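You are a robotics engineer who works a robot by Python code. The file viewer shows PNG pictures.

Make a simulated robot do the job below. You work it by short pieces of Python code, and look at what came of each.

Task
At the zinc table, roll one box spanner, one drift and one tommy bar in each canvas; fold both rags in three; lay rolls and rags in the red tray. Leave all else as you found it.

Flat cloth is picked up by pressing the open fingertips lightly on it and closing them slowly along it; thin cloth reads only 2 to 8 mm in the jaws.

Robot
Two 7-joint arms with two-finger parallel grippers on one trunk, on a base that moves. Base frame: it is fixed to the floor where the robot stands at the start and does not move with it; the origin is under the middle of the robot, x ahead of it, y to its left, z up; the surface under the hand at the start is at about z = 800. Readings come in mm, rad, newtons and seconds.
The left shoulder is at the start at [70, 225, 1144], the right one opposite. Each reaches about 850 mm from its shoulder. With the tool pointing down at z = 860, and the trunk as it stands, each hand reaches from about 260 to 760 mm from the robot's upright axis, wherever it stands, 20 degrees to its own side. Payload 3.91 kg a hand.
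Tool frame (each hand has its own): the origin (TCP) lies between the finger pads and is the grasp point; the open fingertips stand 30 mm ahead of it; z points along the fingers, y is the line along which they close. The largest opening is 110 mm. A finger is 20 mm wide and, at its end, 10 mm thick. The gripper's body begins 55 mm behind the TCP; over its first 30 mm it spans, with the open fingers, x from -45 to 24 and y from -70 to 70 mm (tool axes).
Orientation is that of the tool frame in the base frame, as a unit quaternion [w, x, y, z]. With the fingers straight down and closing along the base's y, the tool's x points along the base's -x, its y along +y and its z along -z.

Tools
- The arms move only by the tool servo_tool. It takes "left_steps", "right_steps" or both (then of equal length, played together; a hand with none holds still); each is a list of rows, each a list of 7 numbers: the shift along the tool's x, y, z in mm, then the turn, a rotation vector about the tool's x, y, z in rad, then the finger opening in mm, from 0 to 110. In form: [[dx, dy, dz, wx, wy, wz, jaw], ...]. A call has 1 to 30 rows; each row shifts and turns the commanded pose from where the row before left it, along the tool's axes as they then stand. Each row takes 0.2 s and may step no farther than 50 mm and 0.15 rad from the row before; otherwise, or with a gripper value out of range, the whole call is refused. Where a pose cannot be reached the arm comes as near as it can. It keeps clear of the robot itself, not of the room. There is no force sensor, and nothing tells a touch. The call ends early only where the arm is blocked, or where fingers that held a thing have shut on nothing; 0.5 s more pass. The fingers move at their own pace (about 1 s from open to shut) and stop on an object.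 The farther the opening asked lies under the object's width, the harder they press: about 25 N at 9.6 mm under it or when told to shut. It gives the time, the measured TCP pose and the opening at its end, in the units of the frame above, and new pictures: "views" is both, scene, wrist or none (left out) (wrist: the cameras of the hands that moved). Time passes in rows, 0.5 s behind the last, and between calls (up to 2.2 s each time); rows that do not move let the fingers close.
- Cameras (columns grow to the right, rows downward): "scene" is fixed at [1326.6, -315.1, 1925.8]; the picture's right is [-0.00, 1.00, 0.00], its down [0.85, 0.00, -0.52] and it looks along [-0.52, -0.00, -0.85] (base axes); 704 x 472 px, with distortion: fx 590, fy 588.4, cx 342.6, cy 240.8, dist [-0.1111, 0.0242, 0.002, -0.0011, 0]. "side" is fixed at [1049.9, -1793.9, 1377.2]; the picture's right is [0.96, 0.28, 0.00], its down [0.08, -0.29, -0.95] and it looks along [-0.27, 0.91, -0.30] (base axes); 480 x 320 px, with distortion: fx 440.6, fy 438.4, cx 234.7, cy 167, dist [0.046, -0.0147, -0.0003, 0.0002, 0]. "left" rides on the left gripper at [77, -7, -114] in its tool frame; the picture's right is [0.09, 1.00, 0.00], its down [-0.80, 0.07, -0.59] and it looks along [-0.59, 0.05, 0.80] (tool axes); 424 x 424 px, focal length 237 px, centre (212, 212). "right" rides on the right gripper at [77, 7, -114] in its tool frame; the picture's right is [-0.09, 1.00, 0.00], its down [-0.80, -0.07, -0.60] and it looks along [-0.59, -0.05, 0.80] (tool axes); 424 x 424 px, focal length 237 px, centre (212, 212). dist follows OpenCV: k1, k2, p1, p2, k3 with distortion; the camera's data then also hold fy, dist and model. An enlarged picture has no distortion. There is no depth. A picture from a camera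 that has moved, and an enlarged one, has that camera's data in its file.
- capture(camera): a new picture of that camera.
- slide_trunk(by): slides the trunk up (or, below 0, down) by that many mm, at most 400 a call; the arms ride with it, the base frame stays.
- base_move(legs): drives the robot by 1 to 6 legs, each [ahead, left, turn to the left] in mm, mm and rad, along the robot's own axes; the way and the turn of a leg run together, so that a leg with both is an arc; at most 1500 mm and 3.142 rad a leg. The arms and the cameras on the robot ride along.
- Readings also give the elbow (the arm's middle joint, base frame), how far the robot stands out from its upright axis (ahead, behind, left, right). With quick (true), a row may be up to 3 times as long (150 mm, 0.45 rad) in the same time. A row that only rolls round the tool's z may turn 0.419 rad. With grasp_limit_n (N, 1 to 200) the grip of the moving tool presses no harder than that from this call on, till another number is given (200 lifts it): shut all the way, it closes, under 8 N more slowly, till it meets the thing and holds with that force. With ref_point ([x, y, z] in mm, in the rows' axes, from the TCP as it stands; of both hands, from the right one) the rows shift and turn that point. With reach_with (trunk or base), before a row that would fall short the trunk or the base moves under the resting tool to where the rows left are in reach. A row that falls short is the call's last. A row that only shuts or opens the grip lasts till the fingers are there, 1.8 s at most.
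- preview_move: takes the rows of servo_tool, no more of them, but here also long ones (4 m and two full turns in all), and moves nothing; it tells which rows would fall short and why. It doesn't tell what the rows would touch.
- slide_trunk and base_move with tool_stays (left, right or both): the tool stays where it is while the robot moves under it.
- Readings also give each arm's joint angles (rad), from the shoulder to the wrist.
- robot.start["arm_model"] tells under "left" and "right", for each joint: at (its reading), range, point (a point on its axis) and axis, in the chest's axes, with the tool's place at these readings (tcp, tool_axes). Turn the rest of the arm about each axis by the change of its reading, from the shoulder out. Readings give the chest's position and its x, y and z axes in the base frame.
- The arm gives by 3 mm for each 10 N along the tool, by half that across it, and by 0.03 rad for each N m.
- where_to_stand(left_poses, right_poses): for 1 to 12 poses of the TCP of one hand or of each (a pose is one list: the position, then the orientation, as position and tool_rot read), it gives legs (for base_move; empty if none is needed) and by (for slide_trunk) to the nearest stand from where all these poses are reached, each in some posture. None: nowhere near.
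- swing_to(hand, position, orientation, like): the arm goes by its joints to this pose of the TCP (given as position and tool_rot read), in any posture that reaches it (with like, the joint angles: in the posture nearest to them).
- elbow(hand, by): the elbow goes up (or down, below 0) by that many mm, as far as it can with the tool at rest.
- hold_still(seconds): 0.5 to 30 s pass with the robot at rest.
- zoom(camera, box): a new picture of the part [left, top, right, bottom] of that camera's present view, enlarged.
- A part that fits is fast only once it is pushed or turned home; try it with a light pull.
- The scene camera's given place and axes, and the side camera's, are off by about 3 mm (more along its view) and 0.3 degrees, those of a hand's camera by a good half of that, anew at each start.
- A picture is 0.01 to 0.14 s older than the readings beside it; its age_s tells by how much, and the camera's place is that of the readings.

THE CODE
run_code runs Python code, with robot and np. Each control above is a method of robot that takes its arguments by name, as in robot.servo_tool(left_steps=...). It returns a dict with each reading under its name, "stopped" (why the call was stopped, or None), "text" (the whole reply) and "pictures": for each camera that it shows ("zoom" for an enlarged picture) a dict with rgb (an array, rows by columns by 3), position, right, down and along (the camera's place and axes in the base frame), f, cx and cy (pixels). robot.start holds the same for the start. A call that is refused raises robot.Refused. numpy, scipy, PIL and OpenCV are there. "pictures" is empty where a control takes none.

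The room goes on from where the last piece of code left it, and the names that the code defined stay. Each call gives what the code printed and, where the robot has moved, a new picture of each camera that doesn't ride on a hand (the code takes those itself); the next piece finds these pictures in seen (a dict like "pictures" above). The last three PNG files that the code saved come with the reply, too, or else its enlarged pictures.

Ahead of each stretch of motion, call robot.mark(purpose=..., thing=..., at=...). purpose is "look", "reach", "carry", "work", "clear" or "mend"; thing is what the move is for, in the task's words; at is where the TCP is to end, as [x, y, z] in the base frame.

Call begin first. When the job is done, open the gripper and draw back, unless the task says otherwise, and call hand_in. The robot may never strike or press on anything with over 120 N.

Request:
begin()

```text
The code runs in /workdir/runs/start0.
clock: 0.0
left_position: [375.5, -14.9, 1026.4]
left_tool_rot: [0.0, -0.001, 1.0, 0.0]
left_width: 110.0
left_joint angles: [2.295, 0.218, -1.812, 1.908, -1.251, 0.639, -3.002]
left_elbow: [296.0, 271.0, 1338.0]
right_position: [375.7, -411.4, 1008.9]
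right_tool_rot: [-0.001, 0.002, 1.0, 0.001]
right_width: 110.0
right_joint angles: [-0.017, 2.047, 0.15, 2.014, -1.466, 0.482, 2.086]
right_elbow: [92.0, -490.0, 1284.0]
trunk travel left (down, up): [-639.0, 301.0]
robot x, y, heading: [-0.1, -1.2, 0.003]
stands out: [430.0, 260.0, 330.0, 570.0]
chest position: [3.7, -2.1, 1144.0]
chest axes: [[1.0, 0.0, -0.0032], [0.0, 1.0, 0.0018], [0.0032, -0.0018, 1.0]]
at 0 s; pictures: scene, side
```

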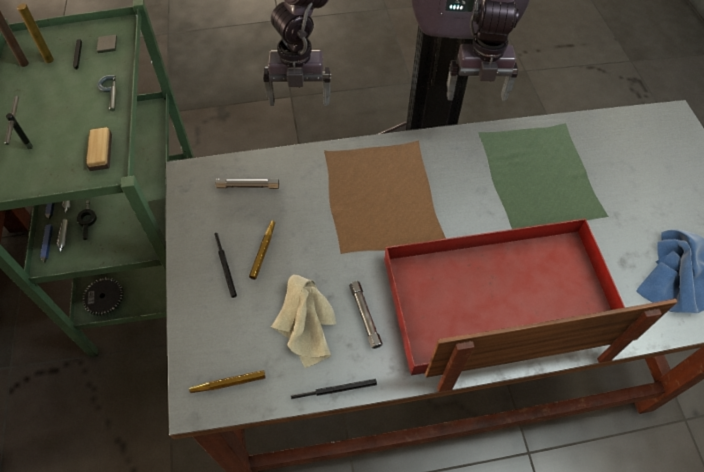

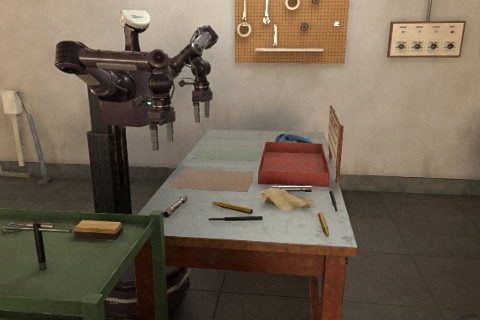

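```python
import numpy as np, cv2, json
from PIL import Image
s=robot.start
print(s.keys())
print(s['text'] if 'text' in s else '')
print(s['arm_model'])
for k,v in s['pictures'].items():
    print(k,{a:b for a,b in v.items() if a!='rgb'})
z=robot.zoom(camera='scene',box=[150,130,450,440])
print({a:b for a,b in z['pictures']['zoom'].items() if a!='rgb'}, z['pictures']['zoom']['rgb'].shape)
z=robot.zoom(camera='scene',box=[420,90,704,380])
z=robot.zoom(camera='side',box=[130,110,370,280])
```

```text
dict_keys(['stopped', 'text', 'clock', 'left_position', 'left_tool_rot', 'left_width', 'left_joint angles', 'left_elbow', 'right_position', 'right_tool_rot', 'right_width', 'right_joint angles', 'right_elbow', 'trunk travel left (down, up)', 'robot x, y, heading', 'stands out', 'chest position', 'chest axes', 'pictures', 'arm_model'])
clock: 0.0
left_position: [375.5, -14.9, 1026.4]
left_tool_rot: [0.0, -0.001, 1.0, 0.0]
left_width: 110.0
left_joint angles: [2.295, 0.218, -1.812, 1.908, -1.251, 0.639, -3.002]
left_elbow: [296.0, 271.0, 1338.0]
right_position: [375.7, -411.4, 1008.9]
right_tool_rot: [-0.001, 0.002, 1.0, 0.001]
right_width: 110.0
right_joint angles: [-0.017, 2.047, 0.15, 2.014, -1.466, 0.482, 2.086]
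right_elbow: [92.0, -490.0, 1284.0]
trunk travel left (down, up): [-639.0, 301.0]
robot x, y, heading: [-0.1, -1.2, 0.003]
stands out: [430.0, 260.0, 330.0, 570.0]
chest position: [3.7, -2.1, 1144.0]
chest axes: [[1.0, 0.0, -0.0032], [0.0, 1.0, 0.0018], [0.0032, -0.0018, 1.0]]
{'left': {'at': [2.29563, 0.21834, -1.81165, 1.90817, -1.25105, 0.63827, -3.00284], 'range': [[-1.15192, 2.96706], [-0.40143, 2.56563], [-2.56563, 2.56563], [0.03491, 2.51327], [-1.46608, 1.46608], [-2.00713, 2.00713], [-3.00197, 3.00197]], 'point': [[66.3, 157.1, 0.1], [66.3, 227.1, 0.0], [131.9, 246.7, 58.4], [291.3, 273.5, 194.0], [323.3, -4.2, 135.0], [367.9, -10.5, 75.0], [368.2, -10.7, 20.0]], 'axis': [[0.0, -1.0, 0.0018], [-0.6654, 0.0014, 0.7465], [-0.7288, -0.2178, -0.6492], [0.6076, 0.2315, -0.7597], [-0.7922, 0.1084, -0.6005], [0.1371, 0.9906, -0.0021], [-0.0056, 0.0029, 1.0]], 'slides': [False, False, False, False, False, False, False], 'tcp': [369.0, -11.1, -115.0], 'tool_axes': [[-1.0, -0.0013, -0.0056], [-0.0013, 1.0, -0.0029], [0.0056, -0.0029, -1.0]]}, 'right': {'at': [-0.0171, 2.04762, 0.15097, 2.01428, -1.46538, 0.48189, 2.08549], 'range': [[-1.15192, 2.96706], [-0.40143, 2.56563], [-2.56563, 2.56563], [0.03491, 2.51327], [-1.46608, 1.46608], [-2.00713, 2.00713], [-3.00197, 3.00197]], 'point': [[66.3, -152.9, 0.7], [66.3, -222.9, 0.8], [66.9, -302.8, 42.3], [88.1, -487.8, 141.4], [350.9, -376.9, 125.2], [368.2, -407.4, 58.9], [368.5, -407.5, 3.9]], 'axis': [[0.0, -1.0, 0.0018], [-0.9999, 0.0, 0.0139], [0.0064, -0.8877, 0.4605], [-0.1382, 0.4553, 0.8796], [0.4307, -0.7721, 0.4673], [0.8724, 0.4888, 0.0037], [0.0054, -0.002, -1.0]], 'slides': [False, False, False, False, False, False, False], 'tcp': [369.2, -407.7, -131.1], 'tool_axes': [[-1.0, 0.004, -0.0054], [0.004, 1.0, -0.002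], [0.0054, -0.002, -1.0]]}}
scene {'position': array([1326.6, -315.1, 1925.8]), 'right': array([-0.0026,  1.    ,  0.    ]), 'down': array([ 0.8521,  0.0022, -0.5233]), 'along': array([-0.5233, -0.0013, -0.8521]), 'f': 590.0, 'cx': 342.6, 'cy': 240.8, 'fy': 588.4, 'dist': array([-0.1111,  0.0242,  0.002 , -0.0011,  0.    ]), 'model': 'radial', 'age_s': 0.093}
right {'position': array([ 298.7, -404.5, 1122.7]), 'right': array([0.0926, 0.9957, 0.0018]), 'down': array([ 0.8007, -0.0755,  0.5942]), 'along': array([ 0.5918, -0.0535, -0.8043]), 'f': 237.2, 'cx': 212.0, 'cy': 212.0, 'age_s': 0.111}
left {'position': array([ 299. ,  -22.2, 1141.6]), 'right': array([-0.0886,  0.9961,  0.0011]), 'down': array([0.8009, 0.0706, 0.5946]), 'along': array([ 0.5922,  0.0536, -0.804 ]), 'f': 237.2, 'cx': 212.0, 'cy': 212.0, 'age_s': 0.116}
side {'position': array([ 1049.9, -1793.9,  1377.2]), 'right': array([0.9593, 0.2824, 0.    ]), 'down': array([ 0.0849, -0.2885, -0.9537]), 'along': array([-0.2693,  0.9149, -0.3008]), 'f': 440.6, 'cx': 234.7, 'cy': 167.0, 'fy': 438.4, 'dist': array([ 0.046 , -0.0147, -0.0003,  0.0002,  0.    ]), 'model': 'radial', 'age_s': 0.099}
{'position': array([1326.6, -315.1, 1925.8]), 'right': array([-0.0026,  1.    ,  0.    ]), 'down': array([ 0.8521,  0.0022, -0.5233]), 'along': array([-0.5233, -0.0013, -0.8521]), 'f': 881.4, 'cx': 417.3, 'cy': 168.8, 'age_s': 0.093} (474, 704, 3)
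at 0 s; pictures: 002_zoom.png, 003_zoom.png, 004_zoom.png
```

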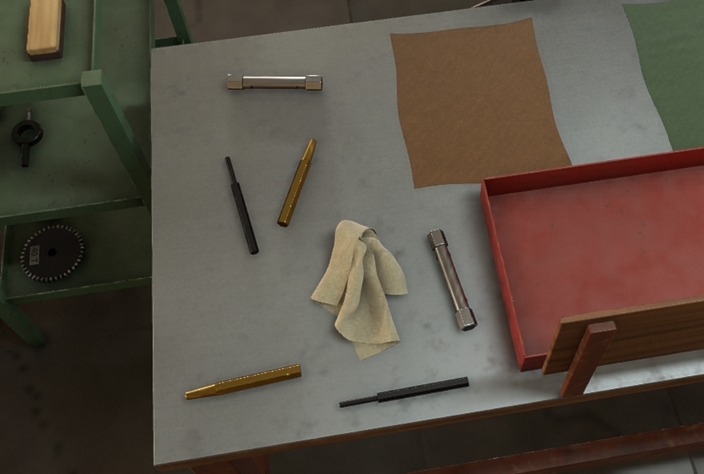

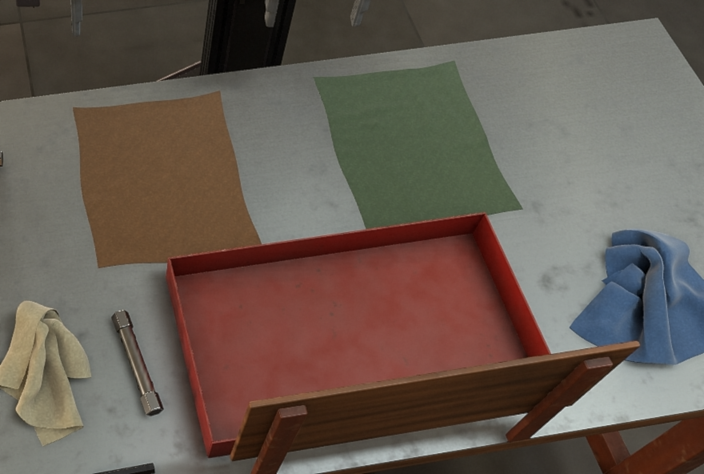

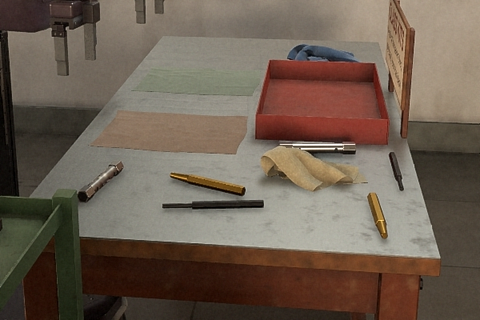

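```python
def save(p,name):
    Image.fromarray(p['rgb']).save(name)
pl=robot.capture(camera='left')['pictures']['left']; pr=robot.capture(camera='right')['pictures']['right']
save(pl,'l.png'); save(pr,'r.png')
z=robot.zoom(camera='left',box=[100,0,324,140])['pictures']['zoom'];save(z,'z.png')
```

```text
at 0 s; pictures: l.png, r.png, z.png
```

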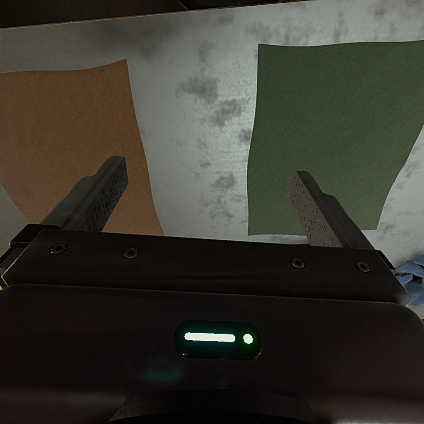

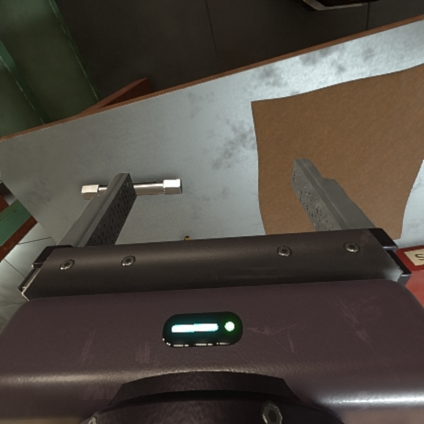

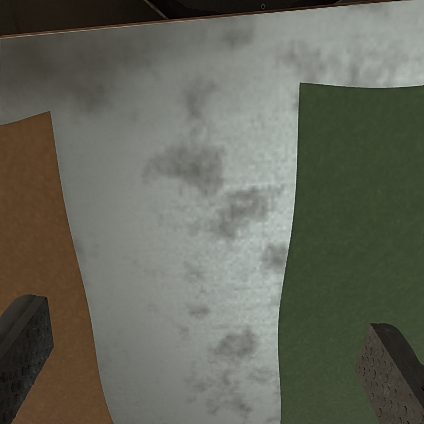

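```python
z=robot.zoom(camera='side',box=[310,100,370,190])['pictures']['zoom'];save(z,'z1.png')
print({a:b for a,b in z.items() if a!='rgb'})
zs=z
z=robot.zoom(camera='right',box=[354,215,424,285])['pictures']['zoom'];save(z,'z2.png')
z=robot.zoom(camera='side',box=[245,125,345,215])['pictures']['zoom'];save(z,'z3.png')
```

```text
{'position': array([ 1049.9, -1793.9,  1377.2]), 'right': array([0.9593, 0.2824, 0.    ]), 'down': array([ 0.0849, -0.2885, -0.9537]), 'along': array([-0.2693,  0.9149, -0.3008]), 'f': 1562.6, 'cx': -132.2, 'cy': 238.0, 'age_s': 0.099}
at 0 s; pictures: z1.png, z2.png, z3.png
```

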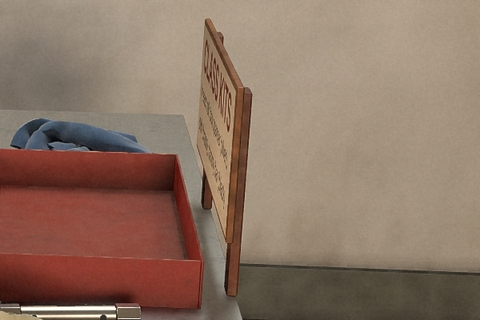

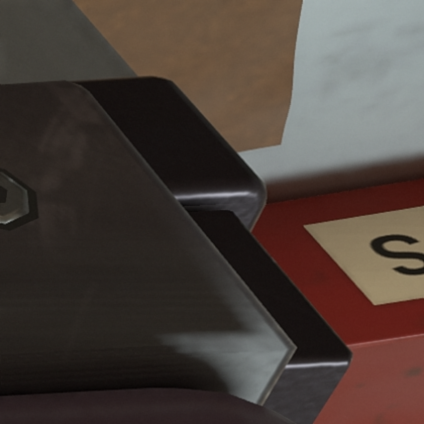

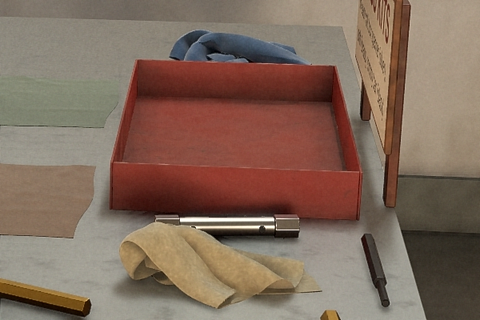

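```python
z=robot.zoom(camera='side',box=[322,105,350,158])['pictures']['zoom'];save(z,'z1.png')
zs2=z
print({a:b for a,b in z.items() if a!='rgb'})
def zpix(zfrom,zto,p):
    x=(p[0]-zfrom['cx'])/zfrom['f'];y=(p[1]-zfrom['cy'])/zfrom['f']
    return [x*zto['f']+zto['cx'],y*zto['f']+zto['cy']]
src=np.float32([zpix(zs,z,p) for p in [(206,19),(240,88),(229,243),(196,150)]])
H=cv2.getPerspectiveTransform(src,np.float32([(50,50),(850,50),(850,400),(50,400)]))
w=cv2.warpPerspective(z['rgb'],H,(900,450),flags=cv2.INTER_CUBIC)
Image.fromarray(w).save('z2.png')
```

```text
{'position': array([ 1049.9, -1793.9,  1377.2]), 'right': array([0.9593, 0.2824, 0.    ]), 'down': array([ 0.0849, -0.2885, -0.9537]), 'along': array([-0.2693,  0.9149, -0.3008]), 'f': 2654.2, 'cx': -368.4, 'cy': 374.1, 'age_s': 0.099}
at 0 s; pictures: z1.png, z2.png
```

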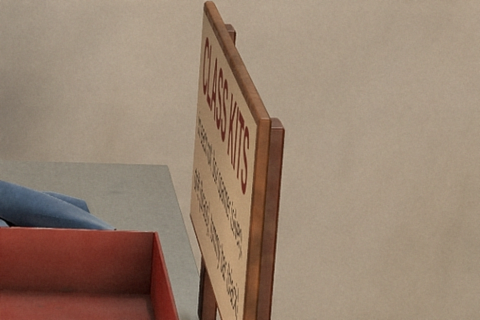

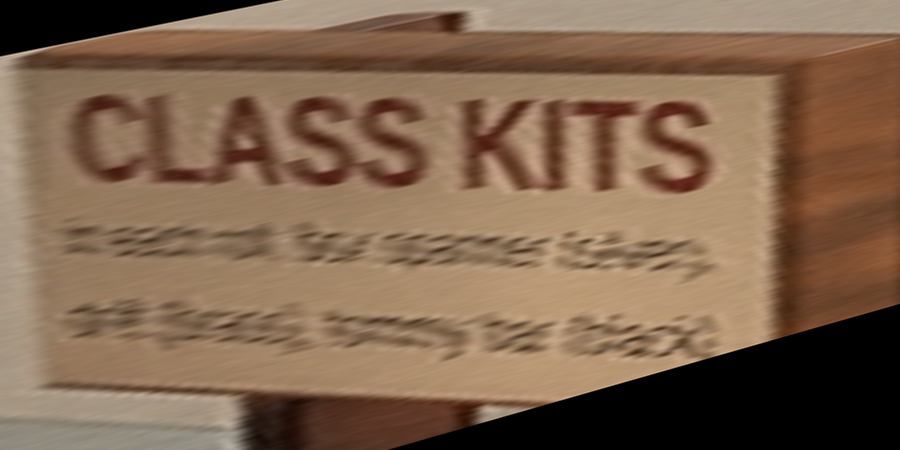

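```python
def Kd(p):
    K=np.array([[p['f'],0,p['cx']],[0,p.get('fy',p['f']),p['cy']],[0,0,1.]])
    d=np.array(p.get('dist',np.zeros(5)),float)
    return K,d
def Rc(p): return np.array([p['right'],p['down'],p['along']],float)
def proj(p,X):
    X=np.atleast_2d(np.array(X,float)); K,d=Kd(p)
    c=(X-p['position'])@Rc(p).T
    x=c[:,0]/c[:,2];y=c[:,1]/c[:,2];r2=x*x+y*y
    k=1+d[0]*r2+d[1]*r2*r2+d[4]*r2**3
    xd=x*k+2*d[2]*x*y+d[3]*(r2+2*x*x); yd=y*k+d[2]*(r2+2*y*y)+2*d[3]*x*y
    o=np.stack([K[0,0]*xd+K[0,2],K[1,1]*yd+K[1,2]],1)
    o[c[:,2]<=1]=-1e4
    return o
def ray(p,uv):
    K,d=Kd(p)
    n=cv2.undistortPoints(np.array(uv,float).reshape(-1,1,2),K,d).reshape(-1,2)
    v=np.c_[n,np.ones(len(n))]@Rc(p)
    return v/np.linalg.norm(v,axis=1)[:,None]
def bp(p,uv,z=800):
    v=ray(p,uv); t=(z-p['position'][2])/v[:,2]
    return p['position']+v*t[:,None]
def tri(p1,uv1,p2,uv2):
    a=ray(p1,uv1)[0];b=ray(p2,uv2)[0]
    t=np.linalg.lstsq(np.c_[a,-b],p2['position']-p1['position'],rcond=None)[0]
    A=p1['position']+a*t[0];B=p2['position']+b*t[1]
    return (A+B)/2,np.linalg.norm(A-B)
def top(p,x0,x1,y0,y1,z=800,sc=1.0,grid=50,name=None,pts=None):
    # rows: x grows downward, columns: y grows to the right (as in scene)
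    xs=np.arange(x0,x1,1/sc);ys=np.arange(y0,y1,1/sc)
    Y,X=np.meshgrid(ys,xs)
    uv=proj(p,np.c_[X.ravel(),Y.ravel(),np.full(X.size,z)]).astype(np.float32)
    im=cv2.remap(p['rgb'],uv[:,0].reshape(X.shape),uv[:,1].reshape(X.shape),cv2.INTER_CUBIC)
    im=np.ascontiguousarray(im)
    if grid:
        ov=im.copy()
        for x in range(int(np.ceil(x0/grid)*grid),int(x1),grid):
            cv2.line(ov,(0,int((x-x0)*sc)),(im.shape[1],int((x-x0)*sc)),(0,255,255),1)
        for y in range(int(np.ceil(y0/grid)*grid),int(y1),grid):
            cv2.line(ov,(int((y-y0)*sc),0),(int((y-y0)*sc),im.shape[0]),(0,255,255),1)
        im=cv2.addWeighted(ov,0.25,im,0.75,0)
        st=grid if grid*sc>=45 else 2*grid
        for x in range(int(np.ceil(x0/st)*st),int(x1),st):
            cv2.putText(im,str(x),(2,int((x-x0)*sc)-2),0,0.4,(255,255,0),1)
        for y in range(int(np.ceil(y0/st)*st),int(y1),st):
            cv2.putText(im,str(y),(int((y-y0)*sc)+2,12),0,0.4,(255,255,0),1)
    if pts is not None:
        for q in pts: cv2.circle(im,(int((q[1]-y0)*sc),int((q[0]-x0)*sc)),3,(255,0,255),-1)
    if name: Image.fromarray(im).save(name)
    return im
def Z(cam,box): return robot.zoom(camera=cam,box=[int(b) for b in box])['pictures']['zoom']
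sc0=s['pictures']['scene']; sd0=s['pictures']['side']
top(sc0,200,1100,-750,650,sc=0.9,name='top.png')
# table height
print(tri(sc0,[169,435],sd0,[357,247]))
print(tri(sc0,[325,151],sd0,[175.5,187]))
print(tri(sc0,[419,141],sd0,[185,171]))
print(tri(sc0,[341,253],sd0,[248,191]))
print(tri(sc0,[325,151],pr,[251,101]), tri(sc0,[419,141],pl,[127,59]), tri(sc0,[479,132],pl,[258,43]))
```

```text
(array([1065.45695554, -644.72953119,  797.49861364]), np.float64(4.10277912919528))
(array([ 390.17186842, -359.9283604 ,  809.76353367]), np.float64(13.323399571828716))
(array([ 333.83861251, -123.76015091,  791.25497434]), np.float64(3.7997492127513213))
(array([ 668.01779083, -320.28421122,  803.61661682]), np.float64(1.8345119070821414))
(array([ 369.06966259, -360.87514312,  795.23482521]), np.float64(0.8452404219942904)) (array([ 330.94713463, -124.37189124,  791.34268473]), np.float64(1.4756404508200007)) (array([300.2464948 ,  33.57211538, 793.14133178]), np.float64(0.009996402416047821))
at 0 s; pictures: top.png
```

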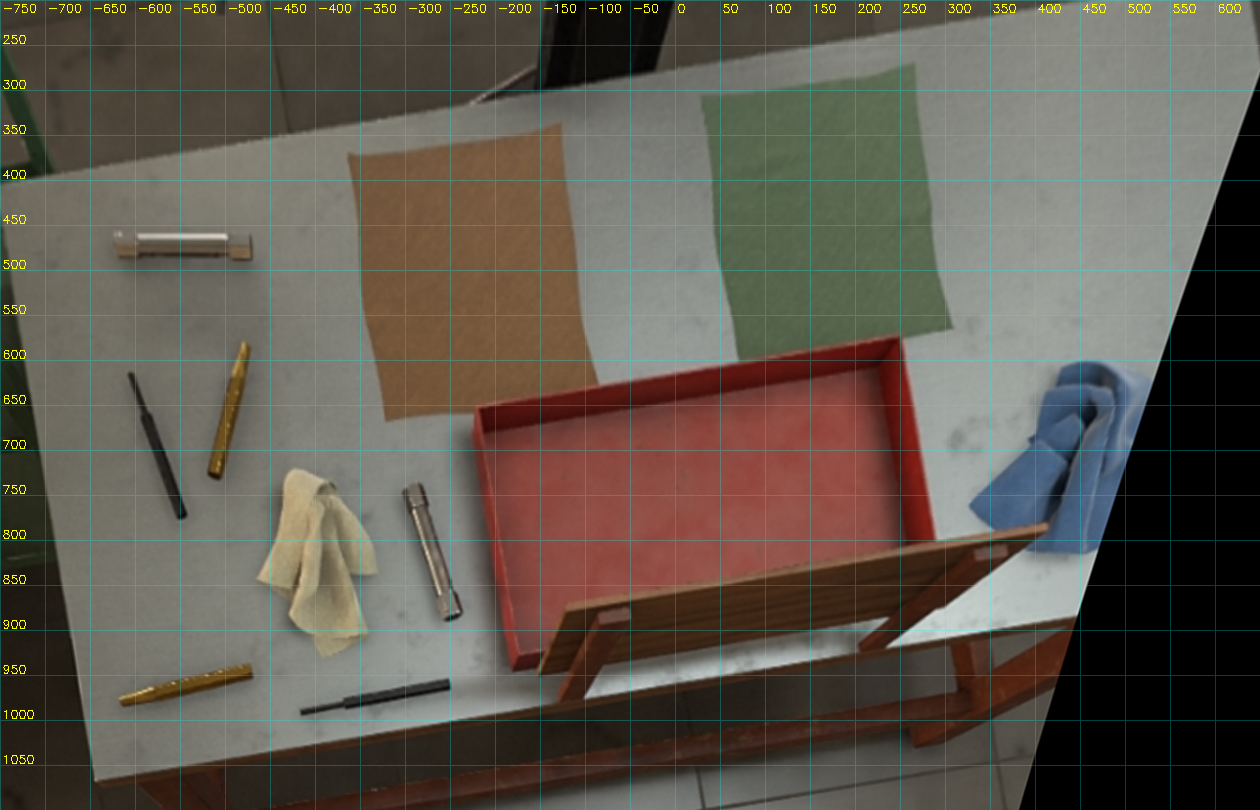

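```python
z1=Z('side',[60,180,380,320]);save(z1,'z1.png')
z2=Z('scene',[170,330,704,472]);save(z2,'z2.png')
z3=Z('scene',[280,0,560,180]);save(z3,'z3.png')
for zz in [100,150,200,250,300]:
    print(zz,bp(sc0,[[250,462],[655,392]],zz).round())
print(bp(sc0,[[169,435],[166,161],[686,100],[700,347]],795).round())
```

```text
100 [[ 984. -593.  100.]
 [ 778.  698.  100.]]
150 [[ 993. -585.  150.]
 [ 793.  671.  150.]]
200 [[1003. -577.  200.]
 [ 808.  643.  200.]]
250 [[1012. -570.  250.]
 [ 823.  615.  250.]]
300 [[1021. -562.  300.]
 [ 838.  587.  300.]]
[[1067. -646.  795.]
 [ 399. -756.  795.]
 [ 166.  641.  795.]
 [ 893.  439.  795.]]
at 0 s; pictures: z1.png, z2.png, z3.png
```

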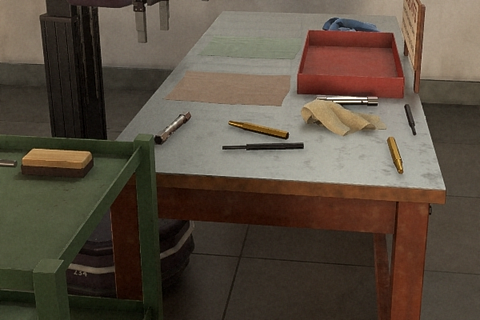

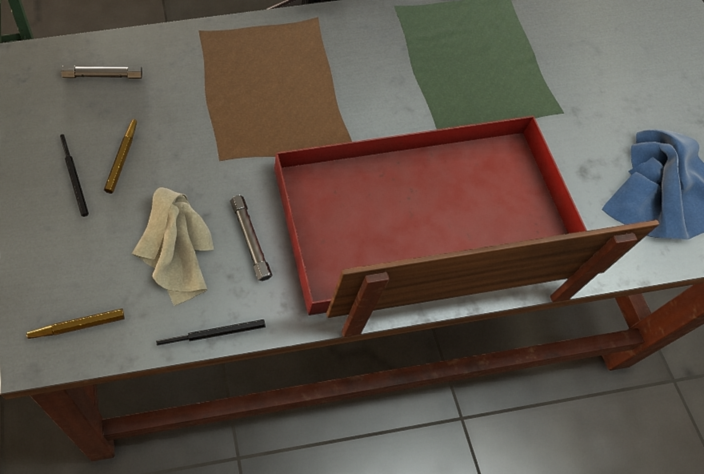

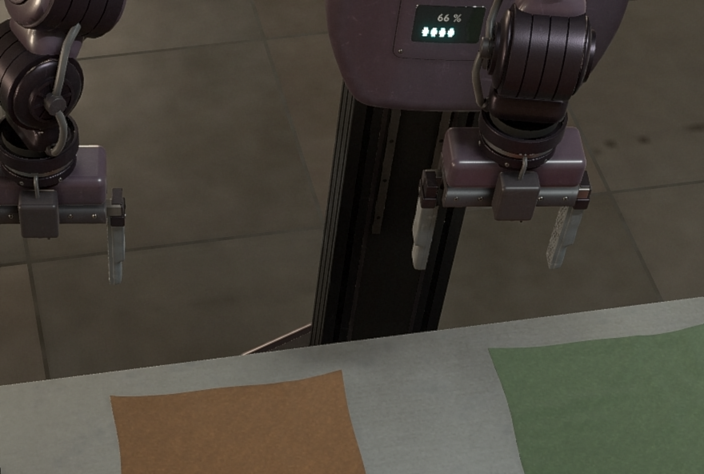

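```python
from scipy.spatial.transform import Rotation as Ro
from scipy.optimize import least_squares
A=0.162; U=np.array([np.cos(A),np.sin(A),0]); V=np.array([-np.sin(A),np.cos(A),0]); Zv=np.array([0,0,1.])
TB=np.array([U,V,Zv]).T
def W(u,v,z): return U*u+V*v+Zv*z
def T(X): return np.array(X,float)@TB
def onplane(p,uv,axis,val):
    v=ray(p,uv); t=(val-p['position'][axis])/v[:,axis]; return p['position']+v*t[:,None]
print('col front',onplane(sd0,[[134,200],[130,140],[131,170]],1,-70).round())
print('chest',onplane(sd0,[[172,100],[165,122],[130,126]],1,0).round())
print('base',onplane(sd0,[[189,265],[189,295]],1,0).round())
print('trolley post',tri(sc0,[128,181],sd0,[156,212]), T(tri(sc0,[128,181],sd0,[156,212])[0]))
print('trolley other', T(bp(sc0,[[139,3]],860)), T(bp(sc0,[[128,181]],860)))
for a,b in [([386,249],[259,170]),([585,220],[265,142.5]),([412,373],[329,173])]:
    q=tri(sc0,a,sd0,b);print('tray',T(q[0]).round(),q[1])
for a,b in [([438,341],[342,127]),([677,298],[331,106])]:
    q=tri(sc0,a,sd0,b);print('sign',T(q[0]).round(),q[1])
im=cv2.resize(sd0['rgb'],None,fx=2,fy=2,interpolation=cv2.INTER_CUBIC)
for u in (330,890):
    pp=proj(sd0,[W(u,-750,200),W(u,540,200)])*2
    cv2.line(im,tuple(pp[0].astype(int)),tuple(pp[1].astype(int)),(0,255,255),1)
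Image.fromarray(im).save('z1.png')
AM=s['arm_model']
def fk(h,q,allj=False):
    m=AM[h]; R=np.eye(3); t=np.zeros(3); P=[]
    for i in range(7):
        p=np.array(m['point'][i]); a=np.array(m['axis'][i]); a=a/np.linalg.norm(a)
        P.append(R@p+t)
        r=Ro.from_rotvec(a*(q[i]-m['at'][i])).as_matrix()
        t=R@(p-r@p)+t; R=R@r
    pos=R@np.array(m['tcp'])+t; Rt=R@np.array(m['tool_axes']).T
    return (pos,Rt,np.array(P)) if allj else (pos,Rt)
for h in AM:
    P=np.array(AM[h]['point']); print(np.linalg.norm(np.diff(P,axis=0),axis=1).round())
    print(fk(h,[0,0,0,0,0,0,0],True))
```

```text
col front [[ 48. -70. 603.]
 [ 50. -70. 895.]
 [ 44. -70. 751.]]
chest [[ 233.    0. 1074.]
 [ 194.    0.  972.]
 [  15.    0.  943.]]
base [[286.   0. 256.]
 [281.  -0.  84.]]
trolley post (array([ 535.83058234, -794.05970641,  897.96726799]), np.float64(6.8678402428435135)) [ 400.73902804 -870.08819193  897.96726799]
trolley other [[-298.53006841 -881.79388519  860.        ]] [[ 373.68303367 -882.18854638  860.        ]]
tray [ 642. -333.  857.] 4.837560174588348
tray [637. 123. 851.] 1.962624980746375
tray [ 910. -336.  854.] 16.09466143980177
sign [ 935. -317. 1033.] 10.120792688935767
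sign [ 931.  112. 1038.] 8.613544968726123
[ 70.  90. 211. 286.  75.  55.]
(array([  69.05064656,  225.60352022, -850.08615161]), array([[-1.00001140e+00, -1.50169931e-04,  3.19515410e-03],
       [-1.39814965e-04,  1.00000335e+00, -1.84627234e-03],
       [-3.19866056e-03, -1.83945429e-03, -1.00001308e+00]]), array([[ 6.63000000e+01,  1.57100000e+02,  1.00000000e-01],
       [ 6.63194638e+01,  2.27099922e+02, -4.32381443e-02],
       [ 6.65790000e+01,  2.26940319e+02, -9.00320550e+01],
       [ 8.72341093e+01,  2.26534453e+02, -3.00001486e+02],
       [ 6.81379477e+01,  2.26060416e+02, -5.85058325e+02],
       [ 6.83972075e+01,  2.25921648e+02, -6.60083411e+02],
       [ 6.85753107e+01,  2.25861318e+02, -7.15084272e+02]]))
[ 70.  90. 211. 286.  75.  55.]
(array([  69.0224945 , -224.25556656, -849.21922938]), array([[-1.00001778e+00,  8.05575499e-05,  3.10383858e-03],
       [ 8.57192880e-05,  1.00000834e+00, -1.80001959e-03],
       [-3.09601667e-03, -1.82136608e-03, -1.00001014e+00]]), array([[ 6.63000000e+01, -1.52900000e+02,  7.00000000e-01],
       [ 6.63004446e+01, -2.22900000e+02,  8.00003801e-01],
       [ 6.66116102e+01, -2.23103975e+02, -8.92359977e+01],
       [ 8.73330547e+01, -2.23479932e+02, -2.99154388e+02],
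       [ 6.82372177e+01, -2.23904634e+02, -5.84216238e+02],
       [ 6.84547819e+01, -2.23975943e+02, -6.59217422e+02],
       [ 6.86327500e+01, -2.24082450e+02, -7.14217940e+02]]))
at 0 s; pictures: z1.png
```

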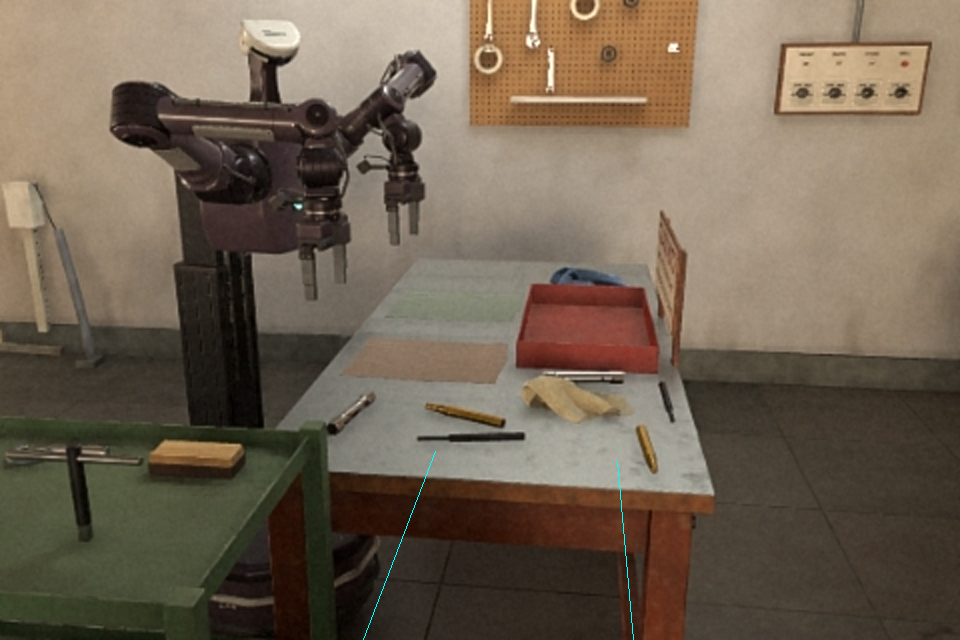

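```python
ZT=794.
def ttop(p,u0,u1,v0,v1,z=None,sc=2.0,grid=50,name=None,pts=None):
    q=dict(p); q['position']=T(p['position'])
    for k in ('right','down','along'): q[k]=T(p[k])
    return top(q,u0,u1,v0,v1,ZT if z is None else z,sc,grid,name,pts)
def zoom_at(cam,u0,u1,v0,v1,z=800):
    p={'scene':sc0,'side':sd0}[cam]
    c=proj(p,[W(u,v,z) for u in (u0,u1) for v in (v0,v1)])
    h,w=p['rgb'].shape[:2]
    return Z(cam,[max(0,c[:,0].min()),max(0,c[:,1].min()),min(w,c[:,0].max()),min(h,c[:,1].max())])
def look(u0,u1,v0,v1,z=None,sc=2.,name='top.png',grid=50,pts=None):
    p=zoom_at('scene',u0,u1,v0,v1)
    ttop(p,u0,u1,v0,v1,z,sc,grid,name,pts); return p
a=look(330,700,-780,-480,z=803,sc=2.5,name='z1.png')
b=look(630,960,-800,-320,z=803,sc=2.5,name='z2.png')
c=look(620,930,130,480,z=800,sc=2.5,name='z3.png')
```

```text
at 0 s; pictures: z1.png, z2.png, z3.png
```

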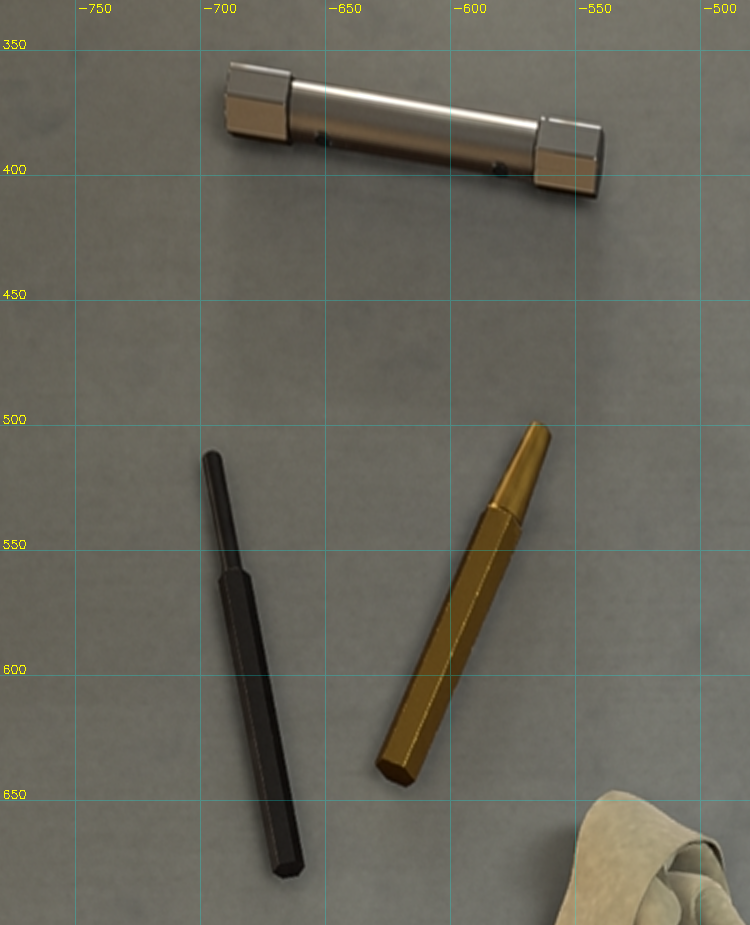

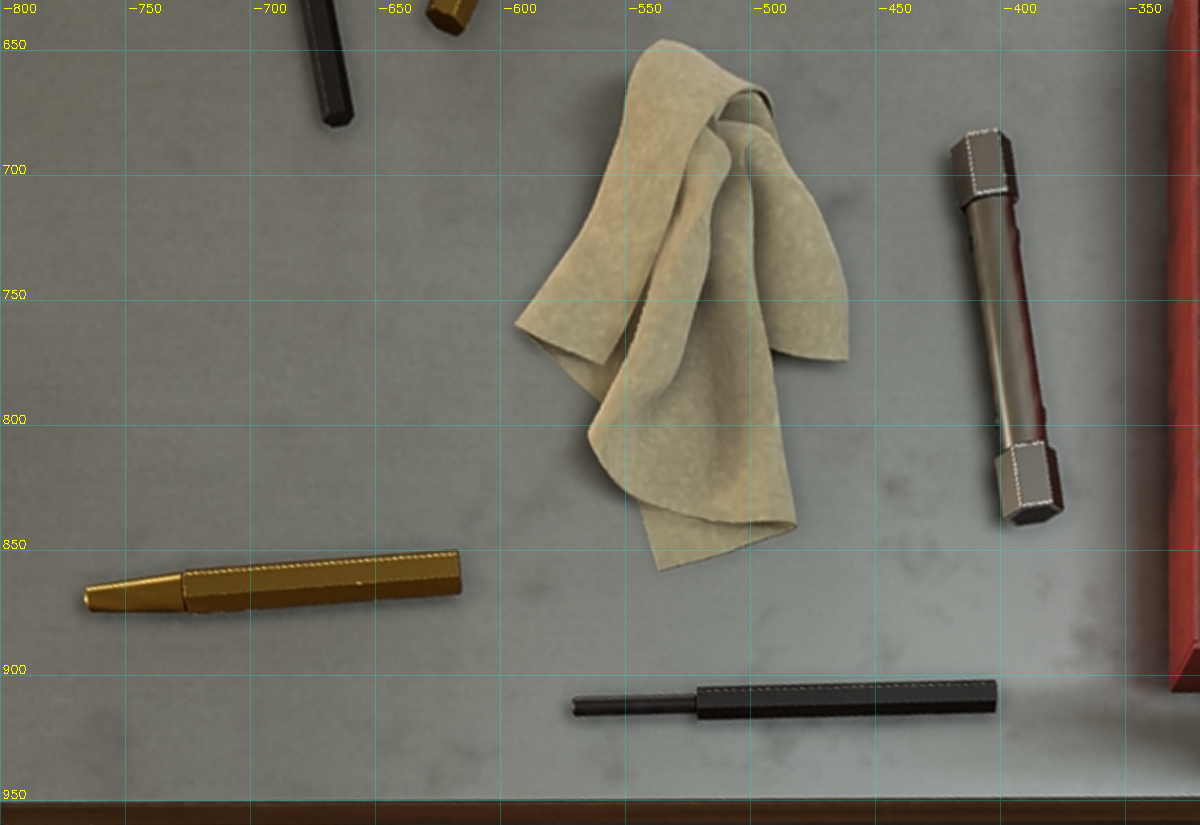

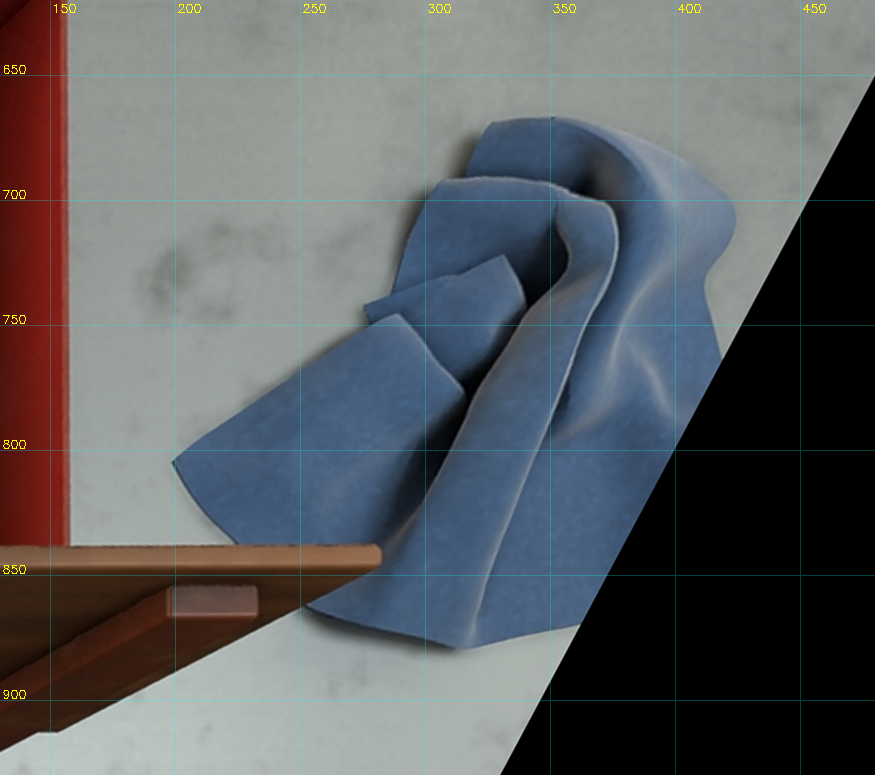

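```python
def Rtool(xang,tilt_u=0.,tilt_v=0.):
    """tool pointing down, tool x at angle xang (deg) from table u toward v; then fingers lean toward +u by tilt_u, toward +v by tilt_v (deg). base axes"""
    a=np.radians(xang); x=np.array([np.cos(a),np.sin(a),0]); z=np.array([0,0,-1.]); y=np.cross(z,x)
    R=np.array([x,y,z]).T
    R=Ro.from_rotvec([np.radians(tilt_v),0,0]).as_matrix()@Ro.from_rotvec([0,-np.radians(tilt_u),0]).as_matrix()@R
    return TB@R
def quat(R): q=Ro.from_matrix(R).as_quat(); return [q[3],q[0],q[1],q[2]]
def qR(q): return Ro.from_quat([q[1],q[2],q[3],q[0]]).as_matrix()
def fkj(h,q):
    m=AM[h]; R=np.eye(3); t=np.zeros(3); P=[];Ax=[]
    for i in range(7):
        p=m['_p'][i]; a=m['_a'][i]
        P.append(R@p+t);Ax.append(R@a)
        th=q[i]-m['at'][i]; K=m['_K'][i]
        r=np.eye(3)+np.sin(th)*K+(1-np.cos(th))*m['_K2'][i]
        t=R@(p-r@p)+t; R=R@r
    pos=R@m['_t']+t; Rt=R@m['_R']; P=np.array(P);Ax=np.array(Ax)
    J=np.vstack([np.cross(Ax,pos-P).T,Ax.T*200])
    return pos,Rt,J,P
for h in AM:
    m=AM[h]; m['_p']=np.array(m['point']); a=np.array(m['axis']); m['_a']=a/np.linalg.norm(a,axis=1)[:,None]
    m['_K']=[np.array([[0,-a[2],a[1]],[a[2],0,-a[0]],[-a[1],a[0],0]]) for a in m['_a']]; m['_K2']=[k@k for k in m['_K']]
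    m['_t']=np.array(m['tcp']); m['_R']=Ro.from_matrix(np.array(m['tool_axes']).T).as_matrix(); m['_r']=np.array(m['range'])
def ik(h,pos,R,q0,it=80,mar=0.03):
    lo,hi=AM[h]['_r'][:,0]+mar,AM[h]['_r'][:,1]-mar; q=np.clip(np.array(q0,float),lo,hi)
    for k in range(it):
        p,Rt,J,P=fkj(h,q); e=np.r_[pos-p,200*Ro.from_matrix(R@Rt.T).as_rotvec()]
        if np.linalg.norm(e)<0.3: break
        Jm=J.copy()
        for _ in range(3):
            dq=Jm.T@np.linalg.solve(Jm@Jm.T+100*np.eye(6),e)
            bad=((q<=lo+1e-9)&(dq<0))|((q>=hi-1e-9)&(dq>0))
            if not bad.any(): break
            Jm[:,bad]=0
        n=np.abs(dq).max()
        if n>0.3: dq*=0.3/n
        q=np.clip(q+dq,lo,hi)
    return q,np.linalg.norm(e),P
def tochest(st,pos,R):
    u,v,hd,tz=st; Rb=Ro.from_rotvec([0,0,A+np.radians(hd)]).as_matrix(); c=W(u,v,1144+tz)+Rb@np.array([3.7,-1,0])
    return Rb.T@(pos-c),Rb.T@R
QN=[0.3,1.6,-0.2,1.6,-1.0,0.6,1.0]
def reach(h,st,uvz,R,q0=None):
    p,Rr=tochest(st,W(*uvz),R); best=None
    for qq in ([q0] if q0 is not None else [QN,QN[:6]+[-1.5],[1.2,0.8,-1.0,1.5,-1.0,0.5,1.5],[1.2,0.8,-1.0,1.5,-1.0,0.5,-1.5]]):
        q,e,P=ik(h,p,Rr,qq)
        if best is None or e<best[1]: best=(q,e,P)
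        if e<0.5: break
    return best
def ang(a,b): return np.degrees(np.arctan2(b[1]-a[1],b[0]-a[0]))
TL={'S1':((382,-614.5),ang((370,-690),(394,-539))),'D1':((577,-595.5),ang((639,-622),(501,-563))),'T1':((605,-678.5),ang((511,-696),(678,-665))),
    'S2':((760,-397.5),ang((686,-408),(834,-387))),'D2':((863.5,-684),ang((869,-766),(859,-616))),'T2':((910,-476),ang((912.5,-571),(908.5,-401)))}
print(TL)
for st in [(150,-420,0,0),(170,-400,10,-50),(160,-400,15,-50),(150,-400,20,-50),(130,-400,25,-50),(130,-380,35,-50)]:
    print(st)
    for h in ('right','left'):
        o=[]
        for k,(c,a) in TL.items():
            o.append(k+':'+'/'.join('%d'%reach(h,st,(c[0],c[1],ZT+32),Rtool(a+d))[1] for d in (0,180)))
        for k,c in (('B',(400,-298)),('G',(400,98))):
            o.append(k+':'+'/'.join('%d'%reach(h,st,(c[0],c[1],ZT+32),Rtool(90+d))[1] for d in (0,180)))
        print('  ',h,' '.join(o))
```

```text
{'S1': ((382, -614.5), np.float64(80.96892820355939)), 'D1': ((577, -595.5), np.float64(156.85153701469335)), 'T1': ((605, -678.5), np.float64(10.516046384544792)), 'S2': ((760, -397.5), np.float64(8.075896334838298)), 'D2': ((863.5, -684), np.float64(93.81407483429035)), 'T2': ((910, -476), np.float64(91.3478872801986))}
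(150, -420, 0, 0)
   right S1:26/25 D1:0/0 T1:0/0 S2:0/0 D2:0/0 T2:52/52 B:0/0 G:210/289
   left S1:16/14 D1:2/2 T1:56/56 S2:0/0 D2:154/154 T2:78/84 B:0/0 G:0/0
(170, -400, 10, -50)
   right S1:84/84 D1:0/0 T1:0/0 S2:0/0 D2:0/0 T2:0/32 B:0/0 G:182/189
   left S1:61/35 D1:46/46 T1:107/103 S2:11/14 D2:188/207 T2:117/118 B:0/0 G:0/0
(160, -400, 15, -50)
   right S1:88/88 D1:0/0 T1:0/0 S2:0/0 D2:0/0 T2:0/22 B:0/0 G:163/163
   left S1:74/41 D1:68/68 T1:135/125 S2:36/36 D2:227/228 T2:148/148 B:0/0 G:0/0
(150, -400, 20, -50)
   right S1:90/90 D1:0/0 T1:0/0 S2:0/0 D2:0/0 T2:0/17 B:0/0 G:137/137
   left S1:87/50 D1:90/90 T1:162/151 S2:72/70 D2:270/253 T2:185/184 B:0/0 G:0/0
(130, -400, 25, -50)
   right S1:85/85 D1:0/0 T1:0/0 S2:0/0 D2:0/0 T2:0/21 B:0/0 G:109/109
   left S1:100/66 D1:117/117 T1:192/178 S2:111/95 D2:321/284 T2:202/205 B:0/0 G:0/0
(130, -380, 35, -50)
   right S1:80/80 D1:0/0 T1:0/0 S2:0/0 D2:0/0 T2:0/0 B:0/0 G:49/49
   left S1:85/86 D1:177/168 T1:253/223 S2:179/148 D2:431/341 T2:290/316 B:0/0 G:0/0
at 0 s; pictures: none, as the robot has not moved
```

```python
from scipy.spatial.transform import Slerp
last=dict(s); HS=('left','right'); jaw={'left':110.,'right':110.}; cmd={}
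def meas(h): return T(last[h+'_position']),qR(last[h+'_tool_rot'])
def upd(r):
    for k,v in r.items():
        if k not in('pictures',): last[k]=v
    return r
def sync(*hs):
    for h in (hs or HS): cmd[h]=meas(h)
sync()
def cur(h): return (cmd[h][0].copy(),cmd[h][1].copy(),jaw[h])
def rang(R0,R1): return np.linalg.norm(Ro.from_matrix(R0.T@R1).as_rotvec())
def slerp(R0,R1,t): return R0@Ro.from_rotvec(Ro.from_matrix(R0.T@R1).as_rotvec()*t).as_matrix()
def okrows(a,L,step,rot):
    pr_=a
    for q in L:
        if np.linalg.norm(q[0]-pr_[0])>step: return False
        w=Ro.from_matrix(pr_[1].T@q[1]).as_rotvec()
        if np.linalg.norm(w)>rot: return False
        pr_=q
    return True
def seg(a,p,R=None,j=None,via=(),step=45,rot=0.145,n=None,ease=0.5,rs=(0,1),jat=0.):
    """bezier from pose a=(pos,R,jaw) to p (table coords), control points via"""
    R=a[1] if R is None else R; j=a[2] if j is None else j
    C=np.array([a[0]]+[np.array(x,float) for x in via]+[np.array(p,float)]); t=np.linspace(0,1,200); k=len(C)-1
    from math import comb
    B=sum(comb(k,i)*((1-t)**(k-i)*t**i)[:,None]*C[i] for i in range(k+1))
    d=np.r_[0,np.cumsum(np.linalg.norm(np.diff(B,axis=0),axis=1))]; d=d/d[-1] if d[-1]>1e-6 else t
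    N=n or 1
    while True:
        x=np.arange(1,N+1)/N; e=(1-ease)*x+ease*(x*x*(3-2*x))
        L=[(np.array([np.interp(ei,d,B[:,i]) for i in range(3)]),slerp(a[1],R,np.clip((xi-rs[0])/(rs[1]-rs[0]),0,1)),j if xi>jat else a[2]) for ei,xi in zip(e,x)]
        if okrows(a,L,step,rot): return L
        N+=1
def hold(a,n=1,j=None): return [(a[0],a[1],a[2] if j is None else j)]*n
def torows(a,L):
    rows=[];p,R=a[0],a[1]
    for q in L:
        rows.append([float(x) for x in np.r_[R.T@(TB@(q[0]-p)),Ro.from_matrix(R.T@q[1]).as_rotvec(),q[2]]]); p,R=q[0],q[1]
    return rows
def show(h):
    p,R=meas(h); print(h,'uvz',p.round(1),'err',(p-cmd[h][0]).round(1),'rerr %.3f'%rang(R,cmd[h][1]),'w',last[h+'_width'],'q',np.round(last[h+'_joint angles'],2))
def prev(left=None,right=None):
    kw={}; D={h:L for h,L in (('left',left),('right',right)) if L}; N=max(len(L) for L in D.values())
    for h,L in D.items():
        L=L+[L[-1]]*(N-len(L))
        if N>30: L=[L[i] for i in np.unique(np.linspace(0,N-1,30).round().astype(int))]
        kw[h+'_steps']=torows(cur(h),L)
    r=robot.preview_move(**kw); print(r['text']); return r
def run(left=None,right=None,views='none',**kw):
    D={h:L for h,L in (('left',left),('right',right)) if L}; N=max(len(L) for L in D.values())
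    D={h:L+[L[-1]]*(N-len(L)) for h,L in D.items()}
    nch=int(np.ceil(N/30)); sz=int(np.ceil(N/nch))
    for i in range(0,N,sz):
        a={h+'_steps':torows(cur(h),L[i:i+sz]) for h,L in D.items()}
        r=upd(robot.servo_tool(views=views if i+sz>=N else 'none',**a,**kw))
        for h,L in D.items():
            q=L[i:i+sz][-1]; cmd[h]=(q[0].copy(),q[1].copy()); jaw[h]=q[2]
        if r['stopped'] or 'short' in r['text']:
            print('STOP',r['stopped'],r['text'])
            for h in D: show(h)
            sync(*D); raise RuntimeError('stopped')
    for h in D: show(h)
    return r
def mark(purpose,thing,uvz): robot.mark(purpose=purpose,thing=thing,at=[float(x) for x in W(*uvz).round(1)])
def cap(c): return robot.capture(camera=c)['pictures'][c]
c,a=TL['S1']; tgt=(c[0]+1.5,c[1],ZT+34+60)
L=seg(cur('right'),tgt,Rtool(a+180),55,via=[(tgt[0],tgt[1],ZT+200)])
print(len(L)); r=prev(right=L)
```

```text
11
every row is in reach
at 0 s; pictures: scene, side
```

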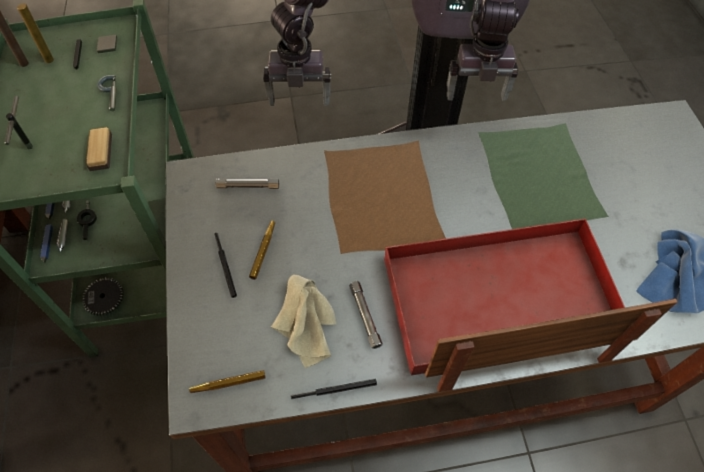

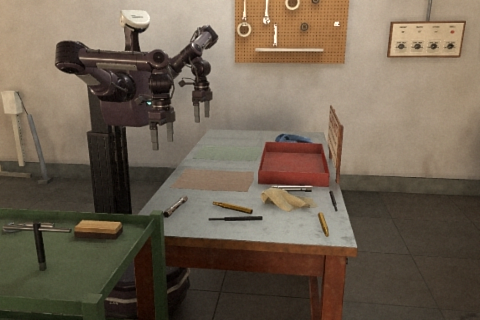

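```python
mark('reach','box spanner',(tgt[0],tgt[1],ZT+34))
r=run(right=L); print(r['text'])
p1=cap('right'); save(p1,'z1.png')
ttop(p1,250,520,-760,-380,z=ZT+12,sc=2.5,name='z2.png')
ttop(p1,250,560,-600,-150,z=ZT,sc=2,name='z3.png')
```

```text
right uvz [ 382.7 -613.6  889.5] err [-0.8  0.9  1.5] rerr 0.003 w 54.6 q [-0.69  2.33 -0.04  1.41 -0.75  0.68  0.41]
clock: 3.4
left_position: [375.6, -15.0, 1026.5]
left_tool_rot: [-0.001, -0.001, 1.0, 0.001]
left_width: 110.0
left_joint angles: [2.297, 0.218, -1.81, 1.909, -1.251, 0.639, -3.002]
left_elbow: [295.0, 271.0, 1338.0]
right_position: [476.7, -543.8, 889.5]
right_tool_rot: [0.0, 0.708, -0.706, -0.001]
right_width: 54.6
right_joint angles: [-0.691, 2.328, -0.042, 1.41, -0.752, 0.679, 0.41]
right_elbow: [216.0, -443.0, 1290.0]
right joints allow a turn about the tool's z of: [2.967, -3.665]
trunk travel left (down, up): [-639.0, 301.0]
robot x, y, heading: [-0.1, -1.2, 0.003]
stands out: [530.0, 260.0, 330.0, 650.0]
chest position: [4.3, -2.3, 1144.0]
chest axes: [[1.0, 0.0, -0.0038], [0.0, 1.0, 0.002], [0.0038, -0.002, 1.0]]
at 3 s; pictures: scene, side, z1.png, z2.png, z3.png
```

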